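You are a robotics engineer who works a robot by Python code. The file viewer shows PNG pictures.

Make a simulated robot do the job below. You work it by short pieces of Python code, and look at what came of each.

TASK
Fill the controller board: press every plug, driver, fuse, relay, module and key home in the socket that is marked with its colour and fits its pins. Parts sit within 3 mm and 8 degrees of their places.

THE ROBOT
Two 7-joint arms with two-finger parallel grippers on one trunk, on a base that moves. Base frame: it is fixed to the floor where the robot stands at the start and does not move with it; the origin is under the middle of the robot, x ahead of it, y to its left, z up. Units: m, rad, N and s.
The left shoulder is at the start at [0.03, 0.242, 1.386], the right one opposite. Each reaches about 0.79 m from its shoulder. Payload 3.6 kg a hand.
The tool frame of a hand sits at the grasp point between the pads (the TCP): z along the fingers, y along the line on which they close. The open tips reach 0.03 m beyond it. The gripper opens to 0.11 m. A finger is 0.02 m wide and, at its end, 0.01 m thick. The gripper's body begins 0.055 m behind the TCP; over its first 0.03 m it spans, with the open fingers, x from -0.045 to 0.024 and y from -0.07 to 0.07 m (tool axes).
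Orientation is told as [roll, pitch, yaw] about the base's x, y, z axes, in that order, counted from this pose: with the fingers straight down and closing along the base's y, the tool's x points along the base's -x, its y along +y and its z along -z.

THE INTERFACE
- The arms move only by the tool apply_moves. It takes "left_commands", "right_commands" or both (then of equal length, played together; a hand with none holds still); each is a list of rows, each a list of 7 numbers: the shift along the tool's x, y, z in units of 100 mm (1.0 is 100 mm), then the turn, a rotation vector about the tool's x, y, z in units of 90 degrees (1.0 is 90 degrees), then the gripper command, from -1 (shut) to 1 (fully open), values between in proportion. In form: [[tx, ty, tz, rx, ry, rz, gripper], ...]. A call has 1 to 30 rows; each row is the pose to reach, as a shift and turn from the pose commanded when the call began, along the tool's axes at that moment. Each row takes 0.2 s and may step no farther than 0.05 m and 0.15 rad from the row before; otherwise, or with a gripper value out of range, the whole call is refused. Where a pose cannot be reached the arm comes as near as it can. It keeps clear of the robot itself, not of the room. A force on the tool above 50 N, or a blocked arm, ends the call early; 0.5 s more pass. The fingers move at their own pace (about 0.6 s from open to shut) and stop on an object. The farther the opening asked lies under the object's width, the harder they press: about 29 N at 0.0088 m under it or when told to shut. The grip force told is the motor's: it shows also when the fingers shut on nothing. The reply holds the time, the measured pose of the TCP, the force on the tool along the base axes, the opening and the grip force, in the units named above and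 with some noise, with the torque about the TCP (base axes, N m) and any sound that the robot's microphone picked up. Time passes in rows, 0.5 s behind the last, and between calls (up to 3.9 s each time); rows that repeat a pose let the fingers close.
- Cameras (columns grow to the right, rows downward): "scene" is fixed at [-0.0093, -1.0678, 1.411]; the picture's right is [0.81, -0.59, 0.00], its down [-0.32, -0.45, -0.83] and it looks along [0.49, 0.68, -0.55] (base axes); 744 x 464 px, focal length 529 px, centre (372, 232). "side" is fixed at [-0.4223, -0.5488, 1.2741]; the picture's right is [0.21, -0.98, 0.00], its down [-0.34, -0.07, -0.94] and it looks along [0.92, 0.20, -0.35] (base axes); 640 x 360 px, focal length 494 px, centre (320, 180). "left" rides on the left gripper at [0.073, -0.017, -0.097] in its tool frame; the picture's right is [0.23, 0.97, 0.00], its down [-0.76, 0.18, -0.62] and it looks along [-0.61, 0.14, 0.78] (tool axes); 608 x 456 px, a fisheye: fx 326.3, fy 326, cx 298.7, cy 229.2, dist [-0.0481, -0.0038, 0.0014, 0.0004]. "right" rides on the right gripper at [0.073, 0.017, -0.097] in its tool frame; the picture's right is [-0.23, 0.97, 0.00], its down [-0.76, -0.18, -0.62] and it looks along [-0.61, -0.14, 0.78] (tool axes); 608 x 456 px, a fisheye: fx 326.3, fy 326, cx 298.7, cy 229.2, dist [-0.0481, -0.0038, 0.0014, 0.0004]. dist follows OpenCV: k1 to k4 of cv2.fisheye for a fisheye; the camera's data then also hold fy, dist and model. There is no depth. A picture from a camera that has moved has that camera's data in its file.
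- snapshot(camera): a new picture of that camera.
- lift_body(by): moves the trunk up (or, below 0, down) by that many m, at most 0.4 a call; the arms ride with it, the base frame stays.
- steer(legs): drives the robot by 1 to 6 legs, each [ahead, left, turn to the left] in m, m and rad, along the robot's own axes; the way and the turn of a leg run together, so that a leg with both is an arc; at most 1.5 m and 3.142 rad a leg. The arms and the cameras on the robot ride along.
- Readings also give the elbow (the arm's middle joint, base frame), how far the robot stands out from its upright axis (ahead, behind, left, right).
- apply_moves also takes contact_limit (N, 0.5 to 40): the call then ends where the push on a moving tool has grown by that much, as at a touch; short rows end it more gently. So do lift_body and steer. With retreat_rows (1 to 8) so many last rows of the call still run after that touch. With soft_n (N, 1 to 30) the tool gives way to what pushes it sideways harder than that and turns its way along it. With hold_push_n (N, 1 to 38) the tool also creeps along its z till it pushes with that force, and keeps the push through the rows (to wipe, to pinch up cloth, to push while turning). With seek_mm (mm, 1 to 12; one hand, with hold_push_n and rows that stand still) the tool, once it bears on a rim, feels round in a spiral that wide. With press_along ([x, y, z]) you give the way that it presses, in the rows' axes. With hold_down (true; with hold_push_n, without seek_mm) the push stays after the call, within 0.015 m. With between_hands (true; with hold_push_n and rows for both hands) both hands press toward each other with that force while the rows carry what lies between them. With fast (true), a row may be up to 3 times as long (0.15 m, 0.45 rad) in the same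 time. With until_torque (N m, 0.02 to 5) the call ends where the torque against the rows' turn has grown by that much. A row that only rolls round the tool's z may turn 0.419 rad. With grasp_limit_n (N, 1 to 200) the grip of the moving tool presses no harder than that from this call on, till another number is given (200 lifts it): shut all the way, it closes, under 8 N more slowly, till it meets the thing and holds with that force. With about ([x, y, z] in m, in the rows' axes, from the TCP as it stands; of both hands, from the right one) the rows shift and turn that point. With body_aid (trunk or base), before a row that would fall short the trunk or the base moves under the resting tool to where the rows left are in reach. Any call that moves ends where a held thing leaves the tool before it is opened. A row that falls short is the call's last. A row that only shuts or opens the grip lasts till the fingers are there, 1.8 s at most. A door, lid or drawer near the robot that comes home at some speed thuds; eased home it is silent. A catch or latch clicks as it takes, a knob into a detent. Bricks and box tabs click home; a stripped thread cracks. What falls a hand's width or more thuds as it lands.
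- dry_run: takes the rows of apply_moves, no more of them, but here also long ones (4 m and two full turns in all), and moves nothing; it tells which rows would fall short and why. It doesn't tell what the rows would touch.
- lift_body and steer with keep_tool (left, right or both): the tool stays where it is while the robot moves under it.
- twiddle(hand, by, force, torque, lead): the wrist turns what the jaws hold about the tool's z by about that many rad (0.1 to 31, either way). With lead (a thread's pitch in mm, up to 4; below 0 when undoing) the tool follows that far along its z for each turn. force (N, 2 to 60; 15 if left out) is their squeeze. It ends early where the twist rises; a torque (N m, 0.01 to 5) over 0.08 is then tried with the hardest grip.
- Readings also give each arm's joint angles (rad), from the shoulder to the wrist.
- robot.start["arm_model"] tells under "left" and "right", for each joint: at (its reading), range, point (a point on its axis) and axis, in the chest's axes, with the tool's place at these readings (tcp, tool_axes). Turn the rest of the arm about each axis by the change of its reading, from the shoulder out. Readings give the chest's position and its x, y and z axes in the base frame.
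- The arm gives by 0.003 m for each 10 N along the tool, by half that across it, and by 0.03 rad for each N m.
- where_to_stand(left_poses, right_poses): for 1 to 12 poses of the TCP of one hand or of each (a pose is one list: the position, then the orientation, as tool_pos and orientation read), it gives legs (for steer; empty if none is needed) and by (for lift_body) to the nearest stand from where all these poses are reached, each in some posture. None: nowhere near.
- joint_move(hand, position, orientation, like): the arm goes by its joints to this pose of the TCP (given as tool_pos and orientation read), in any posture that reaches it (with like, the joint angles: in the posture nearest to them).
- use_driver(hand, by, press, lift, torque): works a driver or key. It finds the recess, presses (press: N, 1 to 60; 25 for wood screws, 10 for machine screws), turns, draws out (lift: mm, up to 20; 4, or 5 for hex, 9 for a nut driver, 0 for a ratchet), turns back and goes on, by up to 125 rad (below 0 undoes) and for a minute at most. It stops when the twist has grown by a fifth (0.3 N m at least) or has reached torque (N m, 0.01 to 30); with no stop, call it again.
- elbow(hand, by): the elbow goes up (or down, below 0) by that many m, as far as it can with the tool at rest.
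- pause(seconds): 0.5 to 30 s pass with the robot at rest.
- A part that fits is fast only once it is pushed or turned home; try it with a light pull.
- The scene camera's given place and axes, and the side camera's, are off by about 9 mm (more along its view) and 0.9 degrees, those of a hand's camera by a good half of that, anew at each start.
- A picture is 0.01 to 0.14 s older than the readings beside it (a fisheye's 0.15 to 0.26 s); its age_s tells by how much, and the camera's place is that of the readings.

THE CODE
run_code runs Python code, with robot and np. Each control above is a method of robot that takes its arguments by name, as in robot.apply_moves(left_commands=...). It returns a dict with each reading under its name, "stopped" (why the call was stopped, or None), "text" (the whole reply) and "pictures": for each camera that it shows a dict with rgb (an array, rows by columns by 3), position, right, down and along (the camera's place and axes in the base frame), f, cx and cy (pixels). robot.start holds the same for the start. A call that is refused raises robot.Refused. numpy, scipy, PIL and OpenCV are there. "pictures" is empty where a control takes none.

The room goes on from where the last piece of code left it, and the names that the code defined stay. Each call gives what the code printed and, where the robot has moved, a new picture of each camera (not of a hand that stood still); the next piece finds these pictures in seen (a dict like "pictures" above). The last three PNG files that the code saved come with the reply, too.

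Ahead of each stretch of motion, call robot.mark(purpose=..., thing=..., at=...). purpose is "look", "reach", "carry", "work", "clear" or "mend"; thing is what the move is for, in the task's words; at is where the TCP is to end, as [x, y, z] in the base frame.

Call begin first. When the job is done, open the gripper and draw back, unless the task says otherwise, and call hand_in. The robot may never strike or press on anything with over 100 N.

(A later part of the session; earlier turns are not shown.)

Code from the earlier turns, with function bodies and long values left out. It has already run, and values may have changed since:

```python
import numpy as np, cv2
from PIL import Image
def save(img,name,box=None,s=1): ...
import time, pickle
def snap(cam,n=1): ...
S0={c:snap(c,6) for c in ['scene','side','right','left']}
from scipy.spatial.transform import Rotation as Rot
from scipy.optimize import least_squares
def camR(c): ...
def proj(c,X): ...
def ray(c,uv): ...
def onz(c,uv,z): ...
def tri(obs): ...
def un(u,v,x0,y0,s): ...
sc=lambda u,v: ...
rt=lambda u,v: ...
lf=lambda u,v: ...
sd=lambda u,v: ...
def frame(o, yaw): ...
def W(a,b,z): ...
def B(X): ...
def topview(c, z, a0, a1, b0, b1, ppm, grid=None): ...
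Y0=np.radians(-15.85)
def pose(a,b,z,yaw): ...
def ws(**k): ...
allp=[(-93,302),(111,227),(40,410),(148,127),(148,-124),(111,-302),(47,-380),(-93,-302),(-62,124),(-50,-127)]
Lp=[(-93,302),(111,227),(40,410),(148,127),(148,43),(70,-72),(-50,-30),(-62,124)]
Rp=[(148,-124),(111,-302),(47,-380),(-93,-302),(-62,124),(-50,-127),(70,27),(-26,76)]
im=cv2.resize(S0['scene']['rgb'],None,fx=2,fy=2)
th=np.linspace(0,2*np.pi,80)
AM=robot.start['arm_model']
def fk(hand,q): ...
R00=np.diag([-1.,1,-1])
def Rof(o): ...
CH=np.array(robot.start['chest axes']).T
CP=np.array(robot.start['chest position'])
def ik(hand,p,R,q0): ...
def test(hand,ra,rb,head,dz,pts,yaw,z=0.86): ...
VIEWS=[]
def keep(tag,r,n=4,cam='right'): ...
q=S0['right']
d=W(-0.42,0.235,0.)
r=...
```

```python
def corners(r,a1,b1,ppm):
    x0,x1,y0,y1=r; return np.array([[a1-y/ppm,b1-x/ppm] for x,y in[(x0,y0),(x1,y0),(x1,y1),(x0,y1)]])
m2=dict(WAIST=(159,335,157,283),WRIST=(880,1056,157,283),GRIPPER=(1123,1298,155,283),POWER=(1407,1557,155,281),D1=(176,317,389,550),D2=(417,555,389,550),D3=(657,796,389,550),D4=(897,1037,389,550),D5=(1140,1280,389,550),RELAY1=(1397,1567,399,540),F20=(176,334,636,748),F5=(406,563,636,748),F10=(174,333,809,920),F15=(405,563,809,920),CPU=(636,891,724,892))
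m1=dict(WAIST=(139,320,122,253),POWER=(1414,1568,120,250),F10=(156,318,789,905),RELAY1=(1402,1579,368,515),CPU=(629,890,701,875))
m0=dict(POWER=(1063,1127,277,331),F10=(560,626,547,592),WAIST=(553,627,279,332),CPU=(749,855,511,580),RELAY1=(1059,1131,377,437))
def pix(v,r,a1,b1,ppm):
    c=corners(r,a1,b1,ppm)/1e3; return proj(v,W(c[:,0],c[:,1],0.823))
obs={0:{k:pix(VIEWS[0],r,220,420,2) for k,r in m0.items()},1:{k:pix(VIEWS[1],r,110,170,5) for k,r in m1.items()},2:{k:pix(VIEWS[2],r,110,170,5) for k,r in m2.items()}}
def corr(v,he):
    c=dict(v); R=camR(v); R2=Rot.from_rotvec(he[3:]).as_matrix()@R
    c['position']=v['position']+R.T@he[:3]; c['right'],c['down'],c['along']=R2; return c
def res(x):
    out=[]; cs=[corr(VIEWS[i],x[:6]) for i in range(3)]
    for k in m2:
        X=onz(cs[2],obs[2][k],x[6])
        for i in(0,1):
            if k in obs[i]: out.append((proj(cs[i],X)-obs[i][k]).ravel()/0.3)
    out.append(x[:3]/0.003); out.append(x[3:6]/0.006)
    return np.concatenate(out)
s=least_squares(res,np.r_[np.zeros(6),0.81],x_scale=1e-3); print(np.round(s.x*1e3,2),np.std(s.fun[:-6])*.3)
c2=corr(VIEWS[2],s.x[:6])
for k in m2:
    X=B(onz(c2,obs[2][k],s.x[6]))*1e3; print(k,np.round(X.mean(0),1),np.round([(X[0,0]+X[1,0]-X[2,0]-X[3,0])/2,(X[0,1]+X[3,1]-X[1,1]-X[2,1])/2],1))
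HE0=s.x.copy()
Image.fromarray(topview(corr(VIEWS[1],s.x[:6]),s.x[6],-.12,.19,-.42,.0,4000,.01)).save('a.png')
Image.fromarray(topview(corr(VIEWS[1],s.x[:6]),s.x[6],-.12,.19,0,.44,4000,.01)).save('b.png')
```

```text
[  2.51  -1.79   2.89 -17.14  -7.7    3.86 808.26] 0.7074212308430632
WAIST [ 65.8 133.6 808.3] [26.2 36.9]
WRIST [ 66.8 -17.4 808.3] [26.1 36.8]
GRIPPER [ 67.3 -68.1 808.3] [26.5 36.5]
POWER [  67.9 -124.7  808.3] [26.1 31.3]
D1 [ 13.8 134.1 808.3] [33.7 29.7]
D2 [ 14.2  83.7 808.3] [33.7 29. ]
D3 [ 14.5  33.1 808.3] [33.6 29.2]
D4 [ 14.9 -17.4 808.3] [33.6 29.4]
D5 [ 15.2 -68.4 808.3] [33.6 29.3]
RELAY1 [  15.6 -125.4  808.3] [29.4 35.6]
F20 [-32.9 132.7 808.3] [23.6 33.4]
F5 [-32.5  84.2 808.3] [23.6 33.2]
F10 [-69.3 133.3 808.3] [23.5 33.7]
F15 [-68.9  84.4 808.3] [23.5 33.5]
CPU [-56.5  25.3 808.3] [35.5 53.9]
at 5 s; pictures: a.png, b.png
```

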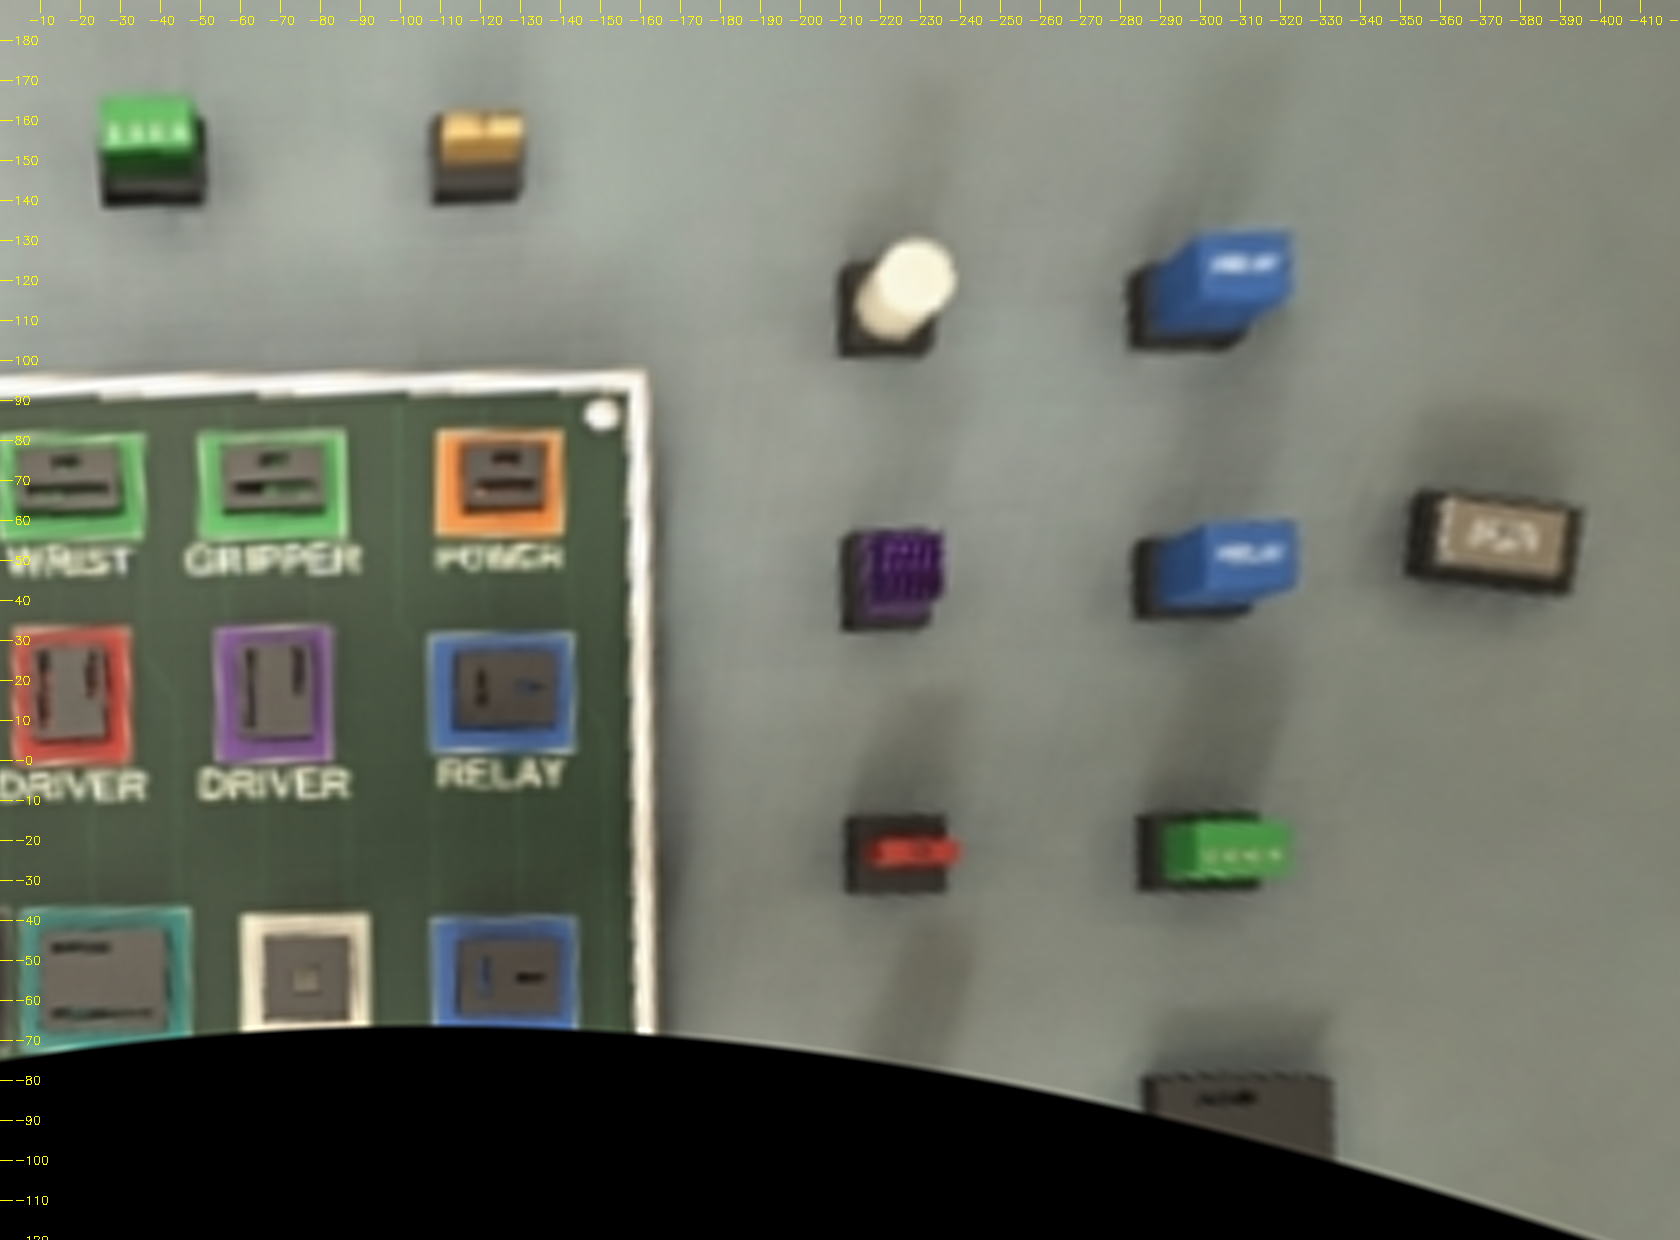

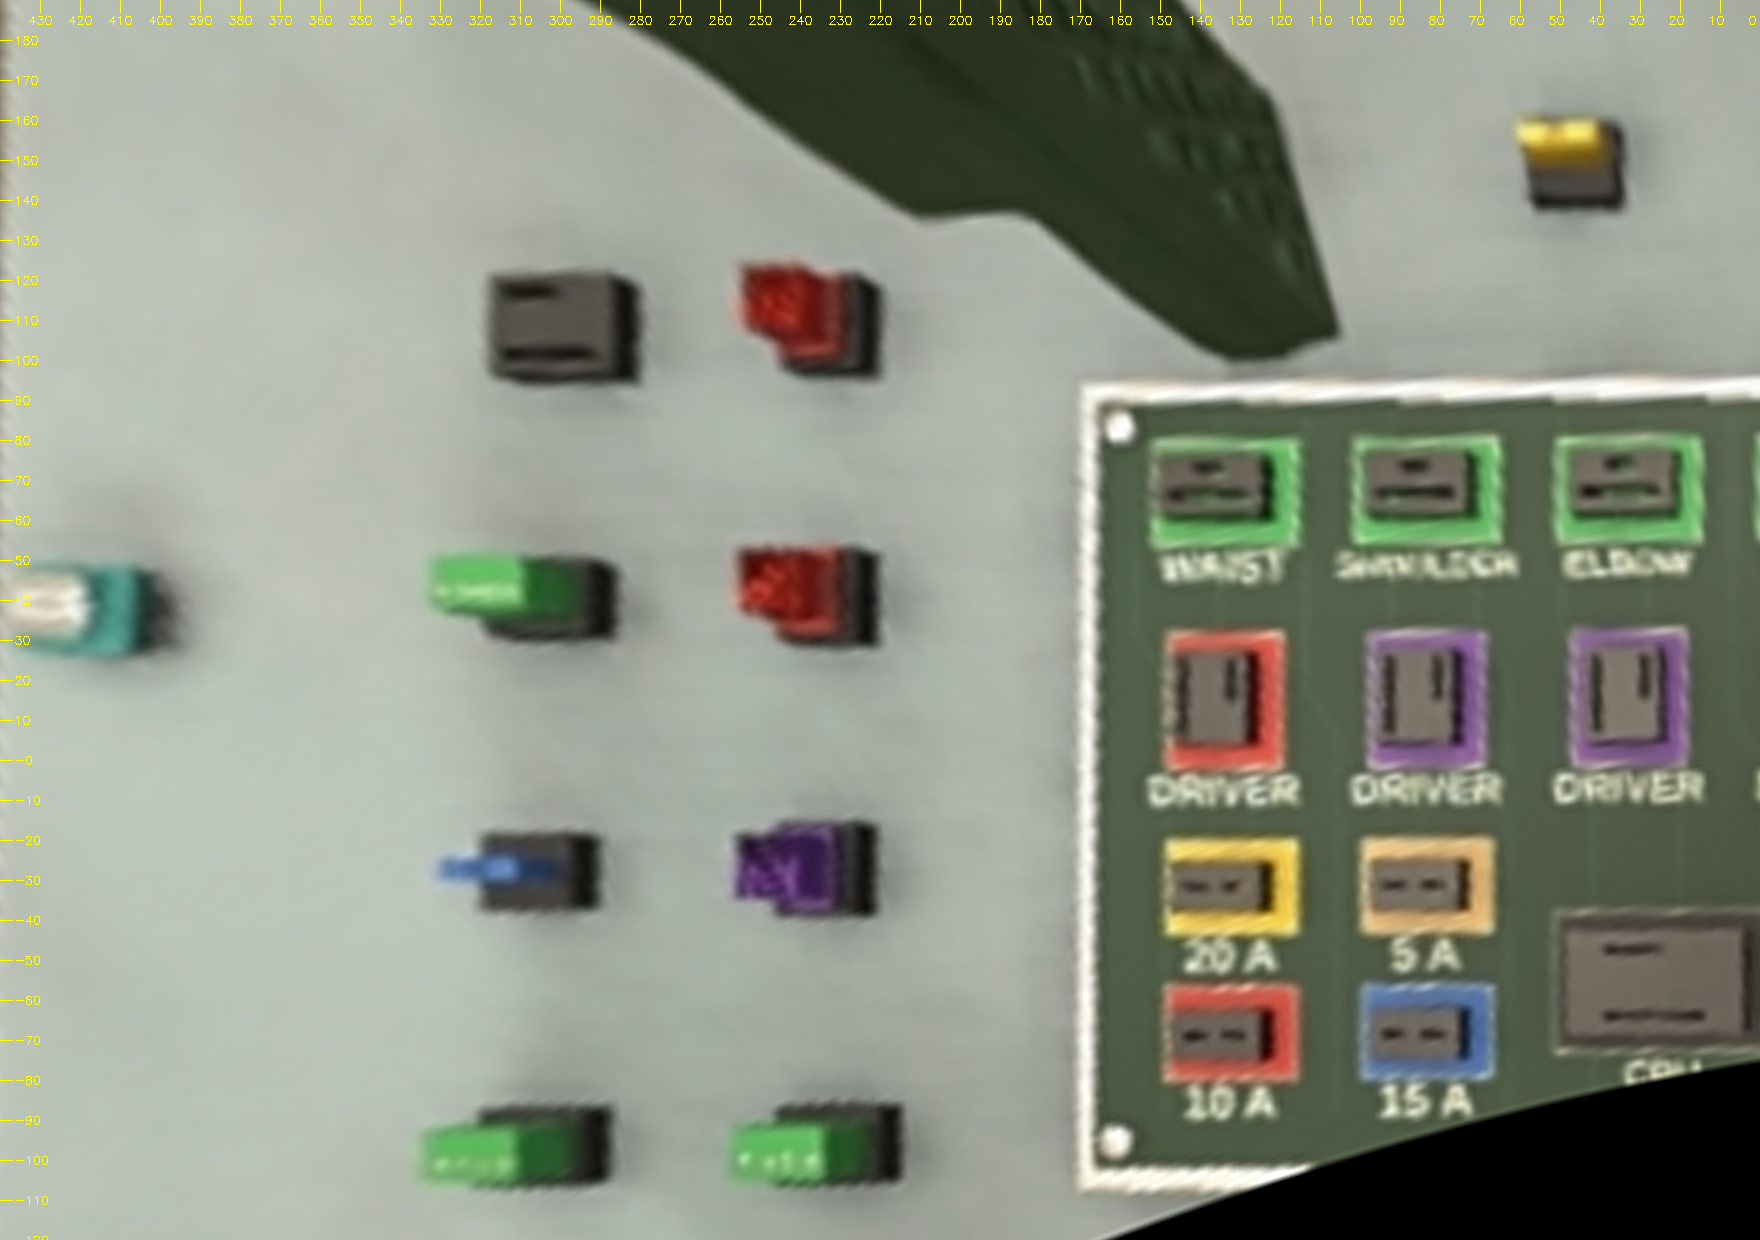

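```python
LIB=r'''
import numpy as np, cv2, scipy.sparse as sp
from scipy.ndimage import map_coordinates, gaussian_filter
def par(n,v,s):
    if n not in PR: PR[n]=float(v); PRI[n]=(float(v),float(s))
    return n
def lin(d): return sum(PR[k]*c if k!=1 else c for k,c in d.items())
def L(*t):
    d={}
    for k in t:
        if isinstance(k,tuple): d[k[0]]=d.get(k[0],0)+k[1]
        elif isinstance(k,str): d[k]=d.get(k,0)+1
        else: d[1]=d.get(1,0)+k
    return d
def box(name,a,b,z0,z1,sa,sb,yaw=(0,),kind='box',oa=(0,),ob=(0,),frame='board'):
    return dict(name=name,s=[L(*x) for x in(a,b,z0,z1,sa,sb,yaw,oa,ob)],kind=kind,frame=frame)
def Rz(t): c,s=np.cos(t),np.sin(t); return np.array([[c,-s,0],[s,c,0],[0,0,1.]])
def b2w(X): return np.asarray(X,float)@Rz(PR['oyaw']/1e3).T+np.array([PR['ox'],PR['oy'],0])
def w2b(X): return (np.asarray(X,float)-np.array([PR['ox'],PR['oy'],0]))@Rz(PR['oyaw']/1e3)
MOUNT={'right':(np.array([73.,17,-97]),np.array([[-0.2268,0.9739,0],[-0.7623,-0.1775,-0.6224],[-0.6062,-0.1412,0.7827]])),
       'left':(np.array([73.,-17,-97]),np.array([[0.2268,0.9739,0],[-0.7623,0.1775,-0.6224],[-0.6062,0.1412,0.7827]]))}
def vec(pre): return np.array([PR[pre+str(j)] for j in range(6)])
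def cam(i):
    """camera of view i in the board frame, mm"""
    v=VIEWS[i]; he=vec('he'+v['hand'])+vec('v%d_'%i); R=camR(v)
    c=dict(v); c['position']=w2b(v['position']*1e3+R.T@he[:3])
    c['right'],c['down'],c['along']=Rot.from_rotvec(he[3:]/1e3).as_matrix()@R@Rz(PR['oyaw']/1e3); return c
def mount(hand='right'):
    p,R=MOUNT[hand]; u,s,vt=np.linalg.svd(R); R=u@vt; he=vec('he'+hand)
    return p+R.T@he[:3],Rot.from_rotvec(he[3:]/1e3).as_matrix()@R
def tool(i):
    """tool pose of view i in the board frame as the camera sees it"""
    c=cam(i); p,R=mount(VIEWS[i]['hand']); Rt=camR(c).T@R; return c['position']-Rt@p,Rt
def addview(i,st=1.0,sr=2.5):
    for j in range(6): par('v%d_%d'%(i,j),0,st if j<3 else sr)
EDG=[((-1,-1,1),(1,-1,1)),((-1,1,1),(1,1,1)),((-1,-1,1),(-1,1,1)),((1,-1,1),(1,1,1)),
     ((-1,-1,0),(1,-1,0)),((-1,1,0),(1,1,0)),((-1,-1,0),(-1,1,0)),((1,-1,0),(1,1,0)),
     ((-1,-1,0),(-1,-1,1)),((-1,1,0),(-1,1,1)),((1,-1,0),(1,-1,1)),((1,1,0),(1,1,1))]
def bpts(s,U):
    U=np.asarray(U,float); l=np.stack([U[...,0]*s[4]/2+s[7],U[...,1]*s[5]/2+s[8],s[2]+U[...,2]*(s[3]-s[2])],-1)
    return l@Rz(s[6]/1e3).T+[s[0],s[1],0]
def hit(o,D,lo,hi):
    with np.errstate(divide='ignore',invalid='ignore'):
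        t1=(lo-o)/D; t2=(hi-o)/D
    tn=np.minimum(t1,t2).max(-1); tf=np.maximum(t1,t2).min(-1)
    return (tn<tf)&(tn<1)&(tf>0)
def handmask(i,X,m=2.0):
    v=VIEWS[i]; p,R=tool(i); o=(cam(i)['position']-p)@R; D=(X-p)@R-o; h=v['open']*500; bad=np.zeros(len(X),bool)
    for lo,hi in[((-10-m,h-m/2,-5),(10+m,h+11+m,30+m)),((-13-m,h-m/2,-60),(13+m,h+20+m,8))]:
        bad|=hit(o,D,np.array(lo),np.array(hi)); bad|=hit(o,D,np.array([lo[0],-hi[1],lo[2]]),np.array([hi[0],-lo[1],hi[2]]))
    bad|=hit(o,D,np.array([-45,-110,-90.]),np.array([27,110,-50.]))
    if v.get('held'): bad|=hit(o,D,np.array(v['held'][0],float),np.array(v['held'][1],float))
    return bad
def samples(i,bx=None,step=2.5,only=None,m=2.0):
    c=cam(i); bx=bx or scene(i); S=[np.array([lin(d) for d in b['s']]) for b in bx]; rows=[]
    for k,(b,s) in enumerate(zip(bx,S)):
        if b['kind']=='occ': continue
        if only and not only(b['name']): continue
        uv=proj(c,bpts(s,[0,0,1.]))
        if not(-30<uv[0]<640 and -30<uv[1]<480) and max(s[4:6])<100: continue
        if b['kind']=='slot': E=[((-1,0,1),(1,0,1))] if s[4]>s[5] else [((0,-1,1),(0,1,1))]
        elif b['kind']=='cyl':
            t=np.linspace(0,2*np.pi,25); E=[((np.cos(t[j]),np.sin(t[j]),1),(np.cos(t[j+1]),np.sin(t[j+1]),1)) for j in range(24)]
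        else: E=EDG[:4] if b['kind'] in('flat','top') else EDG
        for e,(u0,u1) in enumerate(E):
            u0,u1=np.array(u0,float),np.array(u1,float); q=proj(c,bpts(s,np.array([u0,u1]))); ln=np.linalg.norm(q[1]-q[0])
            if b['kind']=='cyl': ts=[.5]
            elif ln<5.5: continue
            else: ts=np.linspace(2.5/ln,1-2.5/ln,min(60,int((ln-5)/step)+1)) if ln>=5+step else [.5]
            for t in ts: rows.append(np.r_[k,e,u0+t*(u1-u0),u1-u0])
    if not rows: return None
    rows=np.array(rows); k=rows[:,0].astype(int); U=rows[:,2:5]; X=np.zeros_like(U); X2=X.copy()
    for j in set(k): mm=k==j; X[mm]=bpts(S[j],U[mm]); X2[mm]=bpts(S[j],U[mm]+1e-3*rows[mm,5:8])
    ok=~handmask(i,X,m); o=c['position']
    for b,s in zip(bx,S):
        if b['kind'] in('flat','slot'): continue
        R=Rz(s[6]/1e3); oo=(o-[s[0],s[1],0])@R; e=.12 if b['kind']!='occ' else -.5
        if b['kind']=='cyl': e=s[4]*.147
        lo=np.array([s[7]-s[4]/2+e,s[8]-s[5]/2+e,s[2]+.02]); hi=np.array([s[7]+s[4]/2-e,s[8]+s[5]/2-e,s[3]-.02])
        ok&=~hit(oo,(X-o)@R,lo,hi)
    uv=proj(c,X); t=proj(c,X2)-uv; t/=np.linalg.norm(t,axis=1,keepdims=True)
    ok&=(uv[:,0]>6)&(uv[:,0]<601)&(uv[:,1]>6)&(uv[:,1]<449)&(np.hypot(uv[:,0]-c['cx'],uv[:,1]-c['cy'])<335)
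    return dict(bx=bx,S=S,k=k[ok],e=rows[ok,1].astype(int),U=U[ok],uv=uv[ok],t=t[ok],X=X[ok])
def feat(i):
    v=VIEWS[i]
    if 'lab' not in v:
        f=gaussian_filter(v['f32'],(.5,.5,0)); y=f@np.array([.299,.587,.114]); v['lab']=np.stack([y,.45*(f[...,2]-y),.55*(f[...,0]-y)]).astype(np.float32)
    return v['lab']
def measure(i,rng=2.0,sep=2.6,only=None,bx=None,m=2.0):
    s=samples(i,bx=bx,m=m)
    if s is None or len(s['k'])==0: return None
    uv,t=s['uv'],s['t']; n=np.stack([-t[:,1],t[:,0]],1)
    from scipy.spatial import cKDTree
    pr=cKDTree(uv).query_pairs(sep+1.2,output_type='ndarray'); eid=s['k']*100+s['e']; cyl=np.array([b['kind']=='cyl' for b in s['bx']])[s['k']]; eid=np.where(cyl,s['k']*100,eid)
    ok=np.ones(len(uv),bool)
    if len(pr):
        a,b=pr.T; d=uv[a]-uv[b]; bad=(eid[a]!=eid[b])&(np.abs((t[a]*t[b]).sum(1))>.7)&(np.abs((d*n[a]).sum(1))<sep)
        ok[a[bad]]=False; ok[b[bad]]=False
    if only: ok&=np.array([only(b['name']) for b in s['bx']])[s['k']]
    off=np.arange(-rng-1.5,rng+1.51,.25); P=uv[:,None,None,:]+off[None,:,None,None]*n[:,None,None,:]+np.array([-1,0,1.])[None,None,:,None]*t[:,None,None,:]
    F=feat(i); pf=np.stack([map_coordinates(F[ch],[P[...,1],P[...,0]],order=3,mode='nearest').mean(2) for ch in range(3)],-1)
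    g=pf[:,8:-4]-pf[:,4:-8]; G=np.linalg.norm(g,axis=-1); o=off[6:-6]
    kind=np.array([b['kind'] for b in s['bx']])[s['k']]
    ridge=(pf[:,12:,0]+pf[:,:-12,0])/2-pf[:,6:-6,0]
    G=np.where((kind=='slot')[:,None],ridge*1.5,G)
    pk=np.zeros_like(G,bool); pk[:,1:-1]=(G[:,1:-1]>=G[:,2:])&(G[:,1:-1]>G[:,:-2])
    sc=np.where(pk,G*np.exp(-.5*(o/(rng*.9))**2),-1); j=np.clip(sc.argmax(1),1,len(o)-2); r=np.arange(len(j))
    ok&=(sc[r,j]>0)&(G[r,j]>5)
    den=G[r,j-1]-2*G[r,j]+G[r,j+1]; d=o[j]+.25*np.clip(.5*(G[r,j-1]-G[r,j+1])/np.where(den==0,-1,den),-.5,.5)
    lo_,hi_=pf[r,j+1,0],pf[r,j+11,0]
    sg=np.where(kind=='slot',0,(hi_-lo_)/(hi_+lo_+1))
    w=np.minimum(1,G[r,j]/15)*np.where(kind=='flat',.5,1)
    return dict(i=i,bx=s['bx'],k=s['k'][ok],e=s['e'][ok],U=s['U'][ok],m=(uv+d[:,None]*n)[ok],n=n[ok],sg=sg[ok],w=w[ok])
def resjac(M,idx):
    i=M['i']; c=cam(i); R=camR(c); X=np.zeros_like(M['U']); S={}
    for j in set(M['k']): S[j]=np.array([lin(d) for d in M['bx'][j]['s']]); X[M['k']==j]=bpts(S[j],M['U'][M['k']==j])
    uv=proj(c,X); n=M['n']; r=((uv-M['m'])*n).sum(1)-PR['eb']*M['sg']
    g=np.stack([((proj(c,X+.01*e)-uv)*n).sum(1)/.01 for e in np.eye(3)],1)
    I=[];Jc=[];V=[]; ar=np.arange(len(r))
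    def add(name,rows,val):
        if name in idx: I.append(rows);Jc.append(np.full(len(rows),idx[name]));V.append(val)
    add('eb',ar,-M['sg']); gc=g@R.T; pc=(X-c['position'])@R.T; gr=np.cross(pc,gc)/1e3
    for pre in('he'+VIEWS[i]['hand'],'v%d_'%i):
        for j in range(3): add(pre+str(j),ar,-gc[:,j]); add(pre+str(j+3),ar,gr[:,j])
    gw=g@Rz(PR['oyaw']/1e3).T; add('ox',ar,gw[:,0]); add('oy',ar,gw[:,1]); add('oyaw',ar,(-X[:,1]*g[:,0]+X[:,0]*g[:,1])/1e3)
    for j,s in S.items():
        rows=np.nonzero(M['k']==j)[0]; U=M['U'][rows]; X0=X[rows]
        for q,d in enumerate(M['bx'][j]['s']):
            if not any(k in idx for k in d): continue
            s2=s.copy(); s2[q]+=.01; dv=((bpts(s2,U)-X0)*g[rows]).sum(1)/.01
            for k,cf in d.items(): add(k,rows,dv*cf)
    J=sp.csr_matrix((np.concatenate(V),(np.concatenate(I),np.concatenate(Jc))),shape=(len(r),len(idx)))
    return r,J
def solve(Ms,free=None,it=4,sig=.45,cs=.5):
    names=[k for k in PR if free is None or free(k)]; idx={k:j for j,k in enumerate(names)}
    mu=np.array([PRI[k][0] for k in names]); sg=np.array([PRI[k][1] for k in names])
    for _ in range(it):
        x=np.array([PR[k] for k in names]); H=np.diag(1/sg**2); b=(mu-x)/sg**2; st=[]
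        for M in Ms:
            if M is None or len(M['k'])==0: continue
            r,J=resjac(M,idx); w=M['w']/(1+(r/cs)**2)/sig**2; M['r']=r
            H+=(J.T@sp.diags(w)@J).toarray(); b-=J.T@(w*r); st.append((M['i'],len(r),round(float(np.median(np.abs(r))),2)))
        for f in EXTRA:
            r0=f[0](); ks=[k for k in f[1] if k in idx]; Jx=np.zeros((len(r0),len(names)))
            for k in ks: PR[k]+=.01; Jx[:,idx[k]]=(f[0]()-r0)/.01; PR[k]-=.01
            H+=Jx.T@Jx; b-=Jx.T@r0
        dx=np.linalg.solve(H,b)
        for k,d in zip(names,dx): PR[k]+=float(d)
    SD.update(zip(names,np.sqrt(np.diag(np.linalg.inv(H)))))
    return st
def overlay(i,box_=None,s=3,M=None,bx=None,name='a.png',m=2.0):
    v=VIEWS[i]; x0,y0,x1,y1=box_ or(0,0,608,456); x0=max(0,x0); y0=max(0,y0)
    im=cv2.resize(v['rgb'][y0:y1,x0:x1],None,fx=s,fy=s,interpolation=cv2.INTER_CUBIC); sm=samples(i,bx=bx,step=1.2,m=m)
    if sm is not None:
        for p in (sm['uv']-[x0,y0]+.5)*s-.5: cv2.circle(im,(int(round(p[0])),int(round(p[1]))),1,(255,0,255),-1)
    if M is not None:
        for p in (M['m']-[x0,y0]+.5)*s-.5: cv2.circle(im,(int(round(p[0])),int(round(p[1]))),1,(0,255,255),-1)
    if name: Image.fromarray(im).save(name)
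    return im
def show(pre): print({k:(round(PR[k],2),round(float(SD.get(k,0)),2)) for k in PR if k.startswith(pre)})
'''
open('lib.py','w').write(LIB); exec(LIB)
PR={};PRI={};SD={};EXTRA=[]
o=W(-.0055,.004,0.)*1e3
par('ox',o[0],10);par('oy',o[1],10);par('oyaw',np.radians(-15.38)*1e3,20);par('eb',0,.3)
for h in('right','left'):
    for j in range(6): par('he'+h+str(j),0,3 if j<3 else 6)
for j in range(6): PR['heright%d'%j]=HE0[j]*1e3
par('zb',808.3,10);par('zt',791,10)
def old(a,b): return w2b(W(a/1e3,b/1e3,0.)*1e3)[:2]
SOCK=dict(WAIST=('p4',65.8,133.6),SHOULDER=('p4',66.1,83.3),ELBOW=('p4',66.5,33),WRIST=('p4',66.8,-17.4),GRIPPER=('p4',67.3,-68.1),POWER=('p3',67.9,-124.7),
 D1=('dr',13.8,134.1),D2=('dr',14.2,83.7),D3=('dr',14.5,33.1),D4=('dr',14.9,-17.4),D5=('dr',15.2,-68.4),RELAY1=('re',15.6,-125.4),
 F20=('fu',-32.9,132.7),F5=('fu',-32.5,84.2),F10=('fu',-69.3,133.3),F15=('fu',-68.9,84.4),CPU=('cp',-56.5,25.3),RADIO=('ra',-56,-27),RESET=('ke',-55.6,-76.3),RELAY2=('re',-55.2,-125.5))
TY=dict(p4=(26.2,36.8,15.5,26),p3=(26.2,31.3,15.5,20.5),dr=(33.7,29.3,23.5,19),re=(29.4,35.6,19.5,25.5),fu=(23.5,33.5,13,23),cp=(35.5,53.9,25,43),ra=(35.5,41.5,25,31),ke=(32,32,21.5,21.5))
for t,(ma,mb,sa,sb) in TY.items():
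    par(t+'_ma',ma,2);par(t+'_mb',mb,2);par(t+'_sa',sa,2);par(t+'_sb',sb,2);par(t+'_sh',9,3)
for k,(t,a,b) in SOCK.items():
    a,b=old(a,b); par(k+'_a',a,2);par(k+'_b',b,2)
def scene(i):
    bx=[]
    for k,(t,_,_) in SOCK.items():
        bx.append(box('m_'+k,[k+'_a'],[k+'_b'],['zb'],['zb'],[t+'_ma'],[t+'_mb'],kind='flat'))
        bx.append(box('s_'+k,[k+'_a'],[k+'_b'],['zb'],['zb',t+'_sh'],[t+'_sa'],[t+'_sb']))
    return bx
for i in range(4): addview(i)
for rng in(2.5,2,1.5,1.5):
    Ms=[measure(i,rng) for i in range(3)]; print(solve(Ms,cs=rng/3))
show('he');show('v');show('z');show('o');show('eb')
for t in TY: show(t+'_')
overlay(2,(150,0,600,230),4,name='a.png'); overlay(1,(200,0,500,150),6,name='b.png'); overlay(3,(0,0,200,240),5,name='c.png')
```

```text
[(0, 511, 0.26), (1, 573, 0.33), (2, 1104, 0.17)]
[(0, 495, 0.24), (1, 540, 0.21), (2, 1101, 0.15)]
[(0, 491, 0.23), (1, 563, 0.18), (2, 1141, 0.13)]
[(0, 491, 0.22), (1, 532, 0.17), (2, 1120, 0.13)]
{'heright0': (np.float64(0.23), 2.88), 'heright1': (np.float64(-0.73), 2.88), 'heright2': (np.float64(0.1), 2.88), 'heright3': (np.float64(-0.63), 2.8), 'heright4': (np.float64(-4.05), 3.44), 'heright5': (np.float64(-3.41), 4.2), 'heleft0': (0.0, 3.0), 'heleft1': (0.0, 3.0), 'heleft2': (0.0, 3.0), 'heleft3': (0.0, 6.0), 'heleft4': (0.0, 6.0), 'heleft5': (0.0, 6.0)}
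{'v0_0': (0.07, 0.84), 'v0_1': (-0.42, 0.81), 'v0_2': (-0.65, 0.75), 'v0_3': (0.09, 1.88), 'v0_4': (-0.11, 1.82), 'v0_5': (-0.3, 1.57), 'v1_0': (0.1, 0.79), 'v1_1': (-0.73, 0.79), 'v1_2': (-0.71, 0.71), 'v1_3': (-2.66, 1.97), 'v1_4': (0.47, 1.8), 'v1_5': (-0.34, 1.63), 'v2_0': (-0.14, 0.77), 'v2_1': (1.07, 0.76), 'v2_2': (1.37, 0.74), 'v2_3': (2.46, 1.88), 'v2_4': (-1.06, 1.71), 'v2_5': (0.05, 1.51), 'v3_0': (0.0, 1.0), 'v3_1': (0.0, 1.0), 'v3_2': (0.0, 1.0), 'v3_3': (0.0, 2.5), 'v3_4': (0.0, 2.5), 'v3_5': (0.0, 2.5)}
{'zb': (813.18, 3.11), 'zt': (791.0, 10.0)}
{'ox': (490.62, 3.1), 'oy': (-429.26, 3.07), 'oyaw': (-276.78, 5.21)}
{'eb': (0.26, 0.08)}
{'p4_ma': (26.54, 0.23), 'p4_mb': (36.96, 0.19), 'p4_sa': (15.48, 0.27), 'p4_sb': (26.3, 0.18), 'p4_sh': (7.71, 0.22)}
{'p3_ma': (26.85, 0.39), 'p3_mb': (31.48, 0.25), 'p3_sa': (15.46, 0.46), 'p3_sb': (21.82, 0.33), 'p3_sh': (7.49, 0.35)}
{'dr_ma': (34.57, 0.15), 'dr_mb': (29.65, 0.14), 'dr_sa': (23.65, 0.17), 'dr_sb': (18.49, 0.13), 'dr_sh': (8.05, 0.16)}
{'re_ma': (30.39, 0.31), 're_mb': (36.24, 0.26), 're_sa': (19.41, 0.32), 're_sb': (27.41, 0.4), 're_sh': (8.63, 0.44)}
{'fu_ma': (23.74, 0.15), 'fu_mb': (33.14, 0.27), 'fu_sa': (13.24, 0.18), 'fu_sb': (21.69, 0.26), 'fu_sh': (7.82, 0.21)}
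{'cp_ma': (33.51, 0.23), 'cp_mb': (51.42, 0.35), 'cp_sa': (25.22, 0.24), 'cp_sb': (43.04, 0.23), 'cp_sh': (8.28, 0.38)}
{'ra_ma': (36.11, 0.36), 'ra_mb': (42.52, 0.25), 'ra_sa': (25.0, 2.0), 'ra_sb': (32.41, 0.45), 'ra_sh': (7.15, 1.02)}
{'ke_ma': (30.66, 0.39), 'ke_mb': (31.68, 0.25), 'ke_sa': (21.5, 2.0), 'ke_sb': (21.72, 0.33), 'ke_sh': (7.82, 2.15)}
at 5 s; pictures: a.png, b.png, c.png
```

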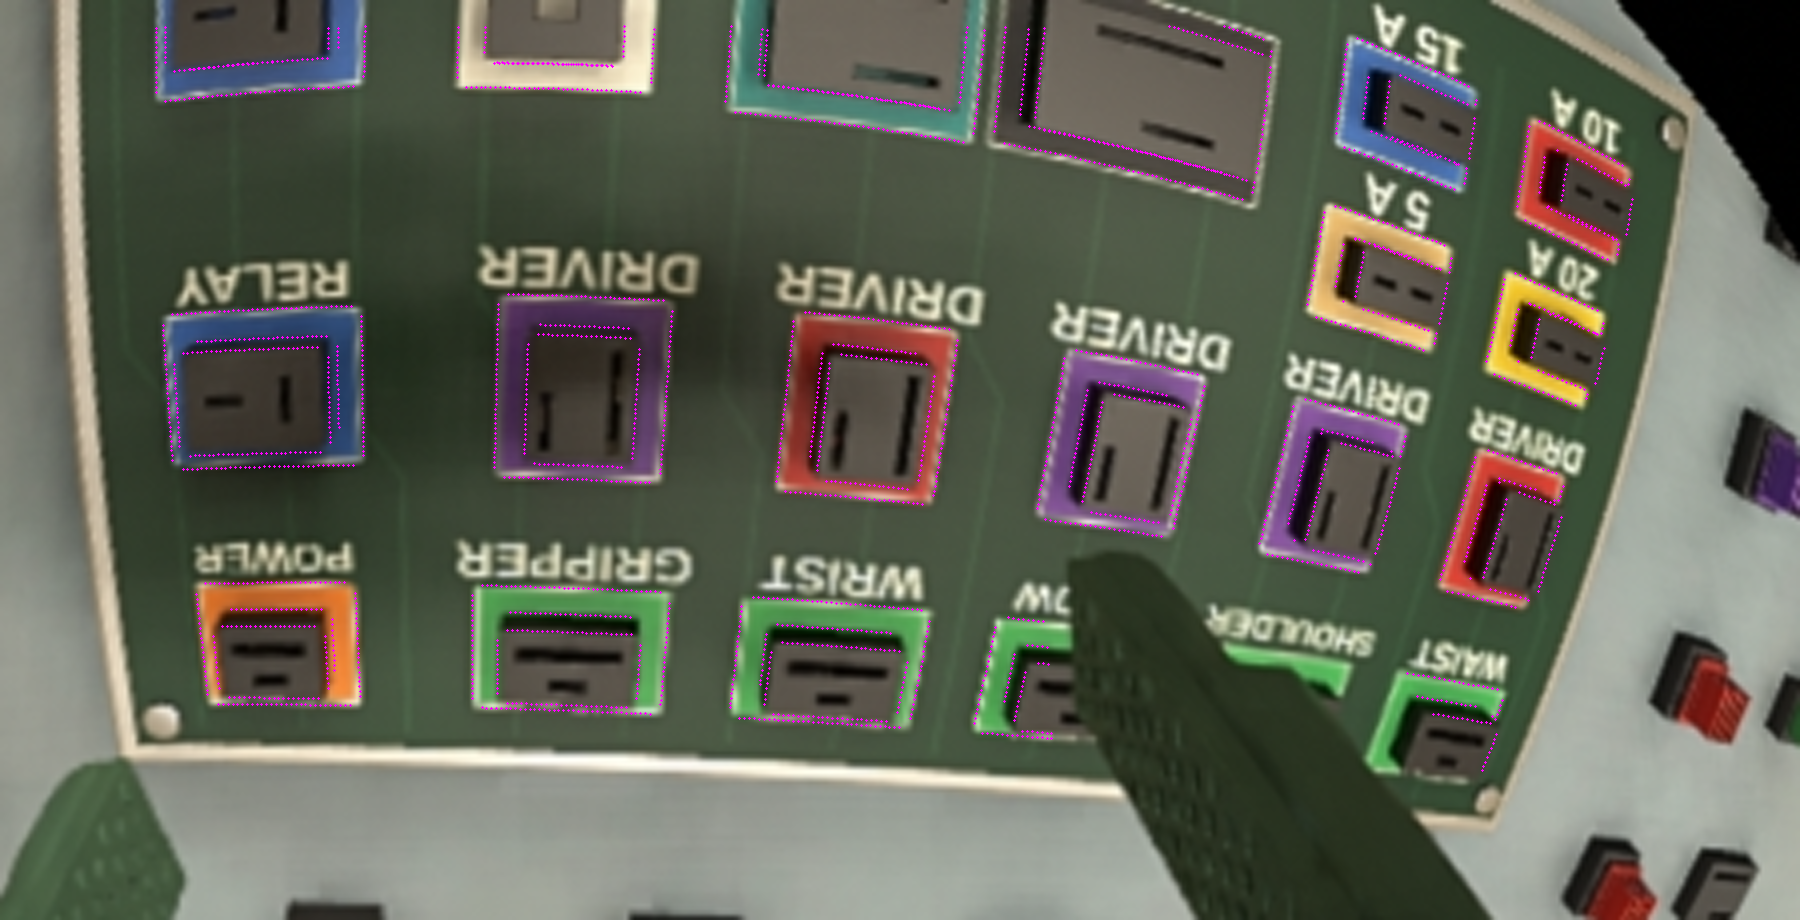

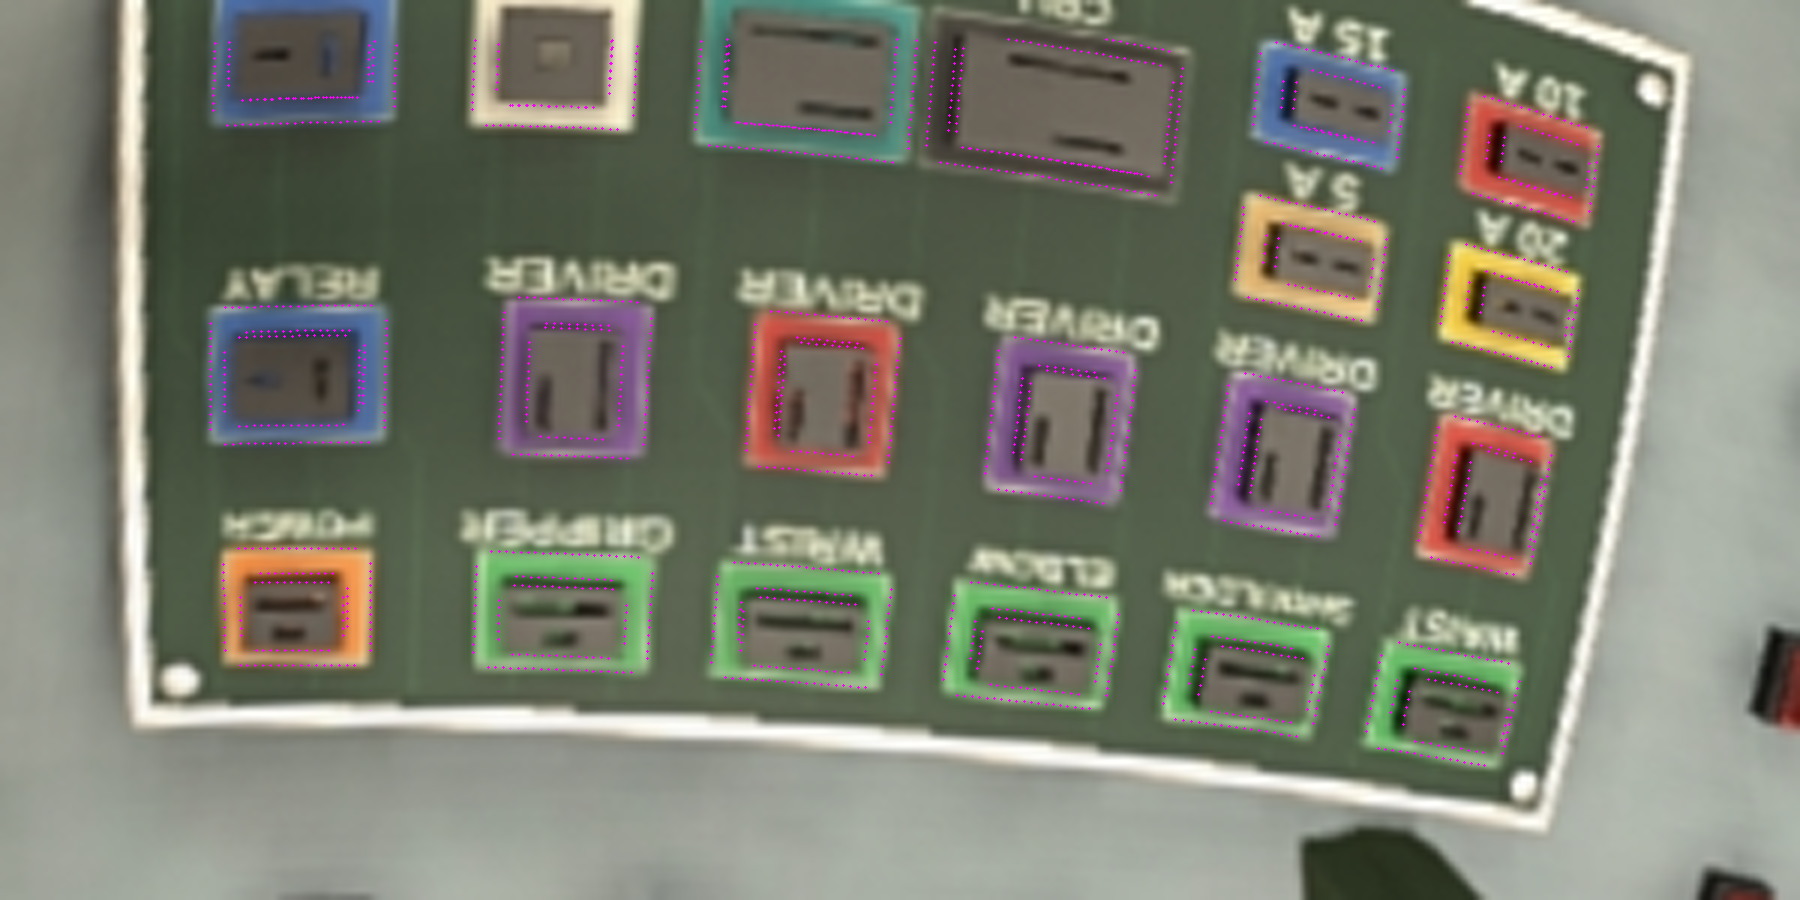

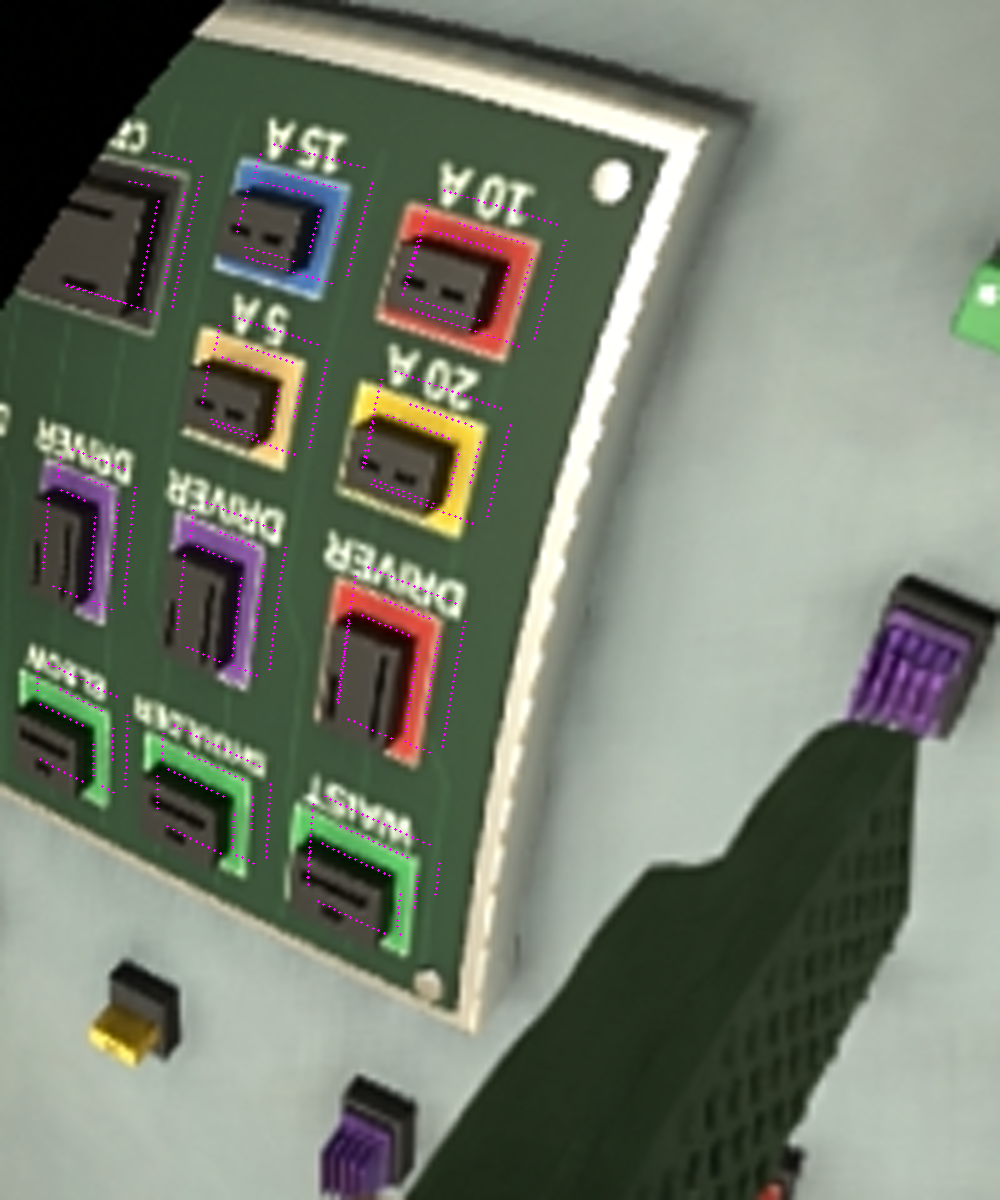

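```python
def tv(i,z,a0,a1,b0,b1,ppm,grid=10):
    c=cam(i); aa=np.arange(a1,a0,-1/ppm); bb=np.arange(b1,b0,-1/ppm); A_,B_=np.meshgrid(aa,bb,indexing='ij')
    uv=proj(c,np.stack([A_,B_,z+0*A_],-1)).astype(np.float32); im=cv2.remap(c['rgb'],uv[...,0],uv[...,1],cv2.INTER_CUBIC)
    for a in np.arange(np.ceil(a0/grid)*grid,a1,grid):
        y=int(round((a1-a)*ppm)); cv2.line(im,(0,y),(8,y),(255,255,0),1); cv2.putText(im,'%.0f'%a,(10,y+4),0,.35,(255,255,0),1)
    for b in np.arange(np.ceil(b0/grid)*grid,b1,grid):
        x=int(round((b1-b)*ppm)); cv2.line(im,(x,0),(x,8),(255,255,0),1); cv2.putText(im,'%.0f'%b,(x-12,20),0,.35,(255,255,0),1)
    return im
# left camera: rough start from two screws, then edges
from scipy.optimize import least_squares
pts3={ 'F10':[(409,203),(541,241),(503,360),(378,320)],'F20':[(362,381),(487,424),(458,538),(339,494)],'D1':[(338,579),(443,622),(413,765),(316,716)],'F15':[(241,158),(351,183),(319,298),(215,266)]}
def rs(x):
    for j in range(6): PR['heleft%d'%j]=x[j]
    c=cam(3); o=[]
    for k,q in pts3.items():
        t=SOCK[k][0]; X=np.array([[PR[k+'_a']+u*PR[t+'_ma']/2,PR[k+'_b']+v*PR[t+'_mb']/2,PR['zb']] for u,v in[(-1,-1),(-1,1),(1,1),(1,-1)]])
        o.append((proj(c,X)-((np.array(q)+.5)/5-.5)).ravel()/.3)
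    return np.r_[np.concatenate(o),x[:3]/3,x[3:]/6]
s=least_squares(rs,np.zeros(6)); rs(s.x); print(s.x,np.std(s.fun)*.3)
for rng in(2,1.5):
    Ms=[measure(i,rng) for i in range(4)]; print(solve(Ms,cs=rng/3))
show('z')
z=PR['zb']-9
Image.fromarray(np.hstack([tv(1,z,-120,180,200,440,3.5),tv(3,z,-120,180,200,440,3.5)])).save('a.png')
Image.fromarray(np.hstack([tv(1,z,-120,180,-420,-190,3.5),tv(0,z,-120,180,-420,-190,3.5)])).save('b.png')
Image.fromarray(np.vstack([tv(j,z,125,200,-160,170,5) for j in(0,1,2)])).save('c.png')
```

```text
[ 5.25048261 -0.20093444 -0.80577151 -3.38828861 -4.38648716 -0.27715589] 0.41885788196689744
[(0, 488, 0.24), (1, 558, 0.19), (2, 1143, 0.16), (3, 400, 0.14)]
[(0, 487, 0.24), (1, 542, 0.18), (2, 1122, 0.15), (3, 402, 0.12)]
{'zb': (813.27, 2.37), 'zt': (791.0, 10.0)}
at 5 s; pictures: a.png, b.png, c.png
```

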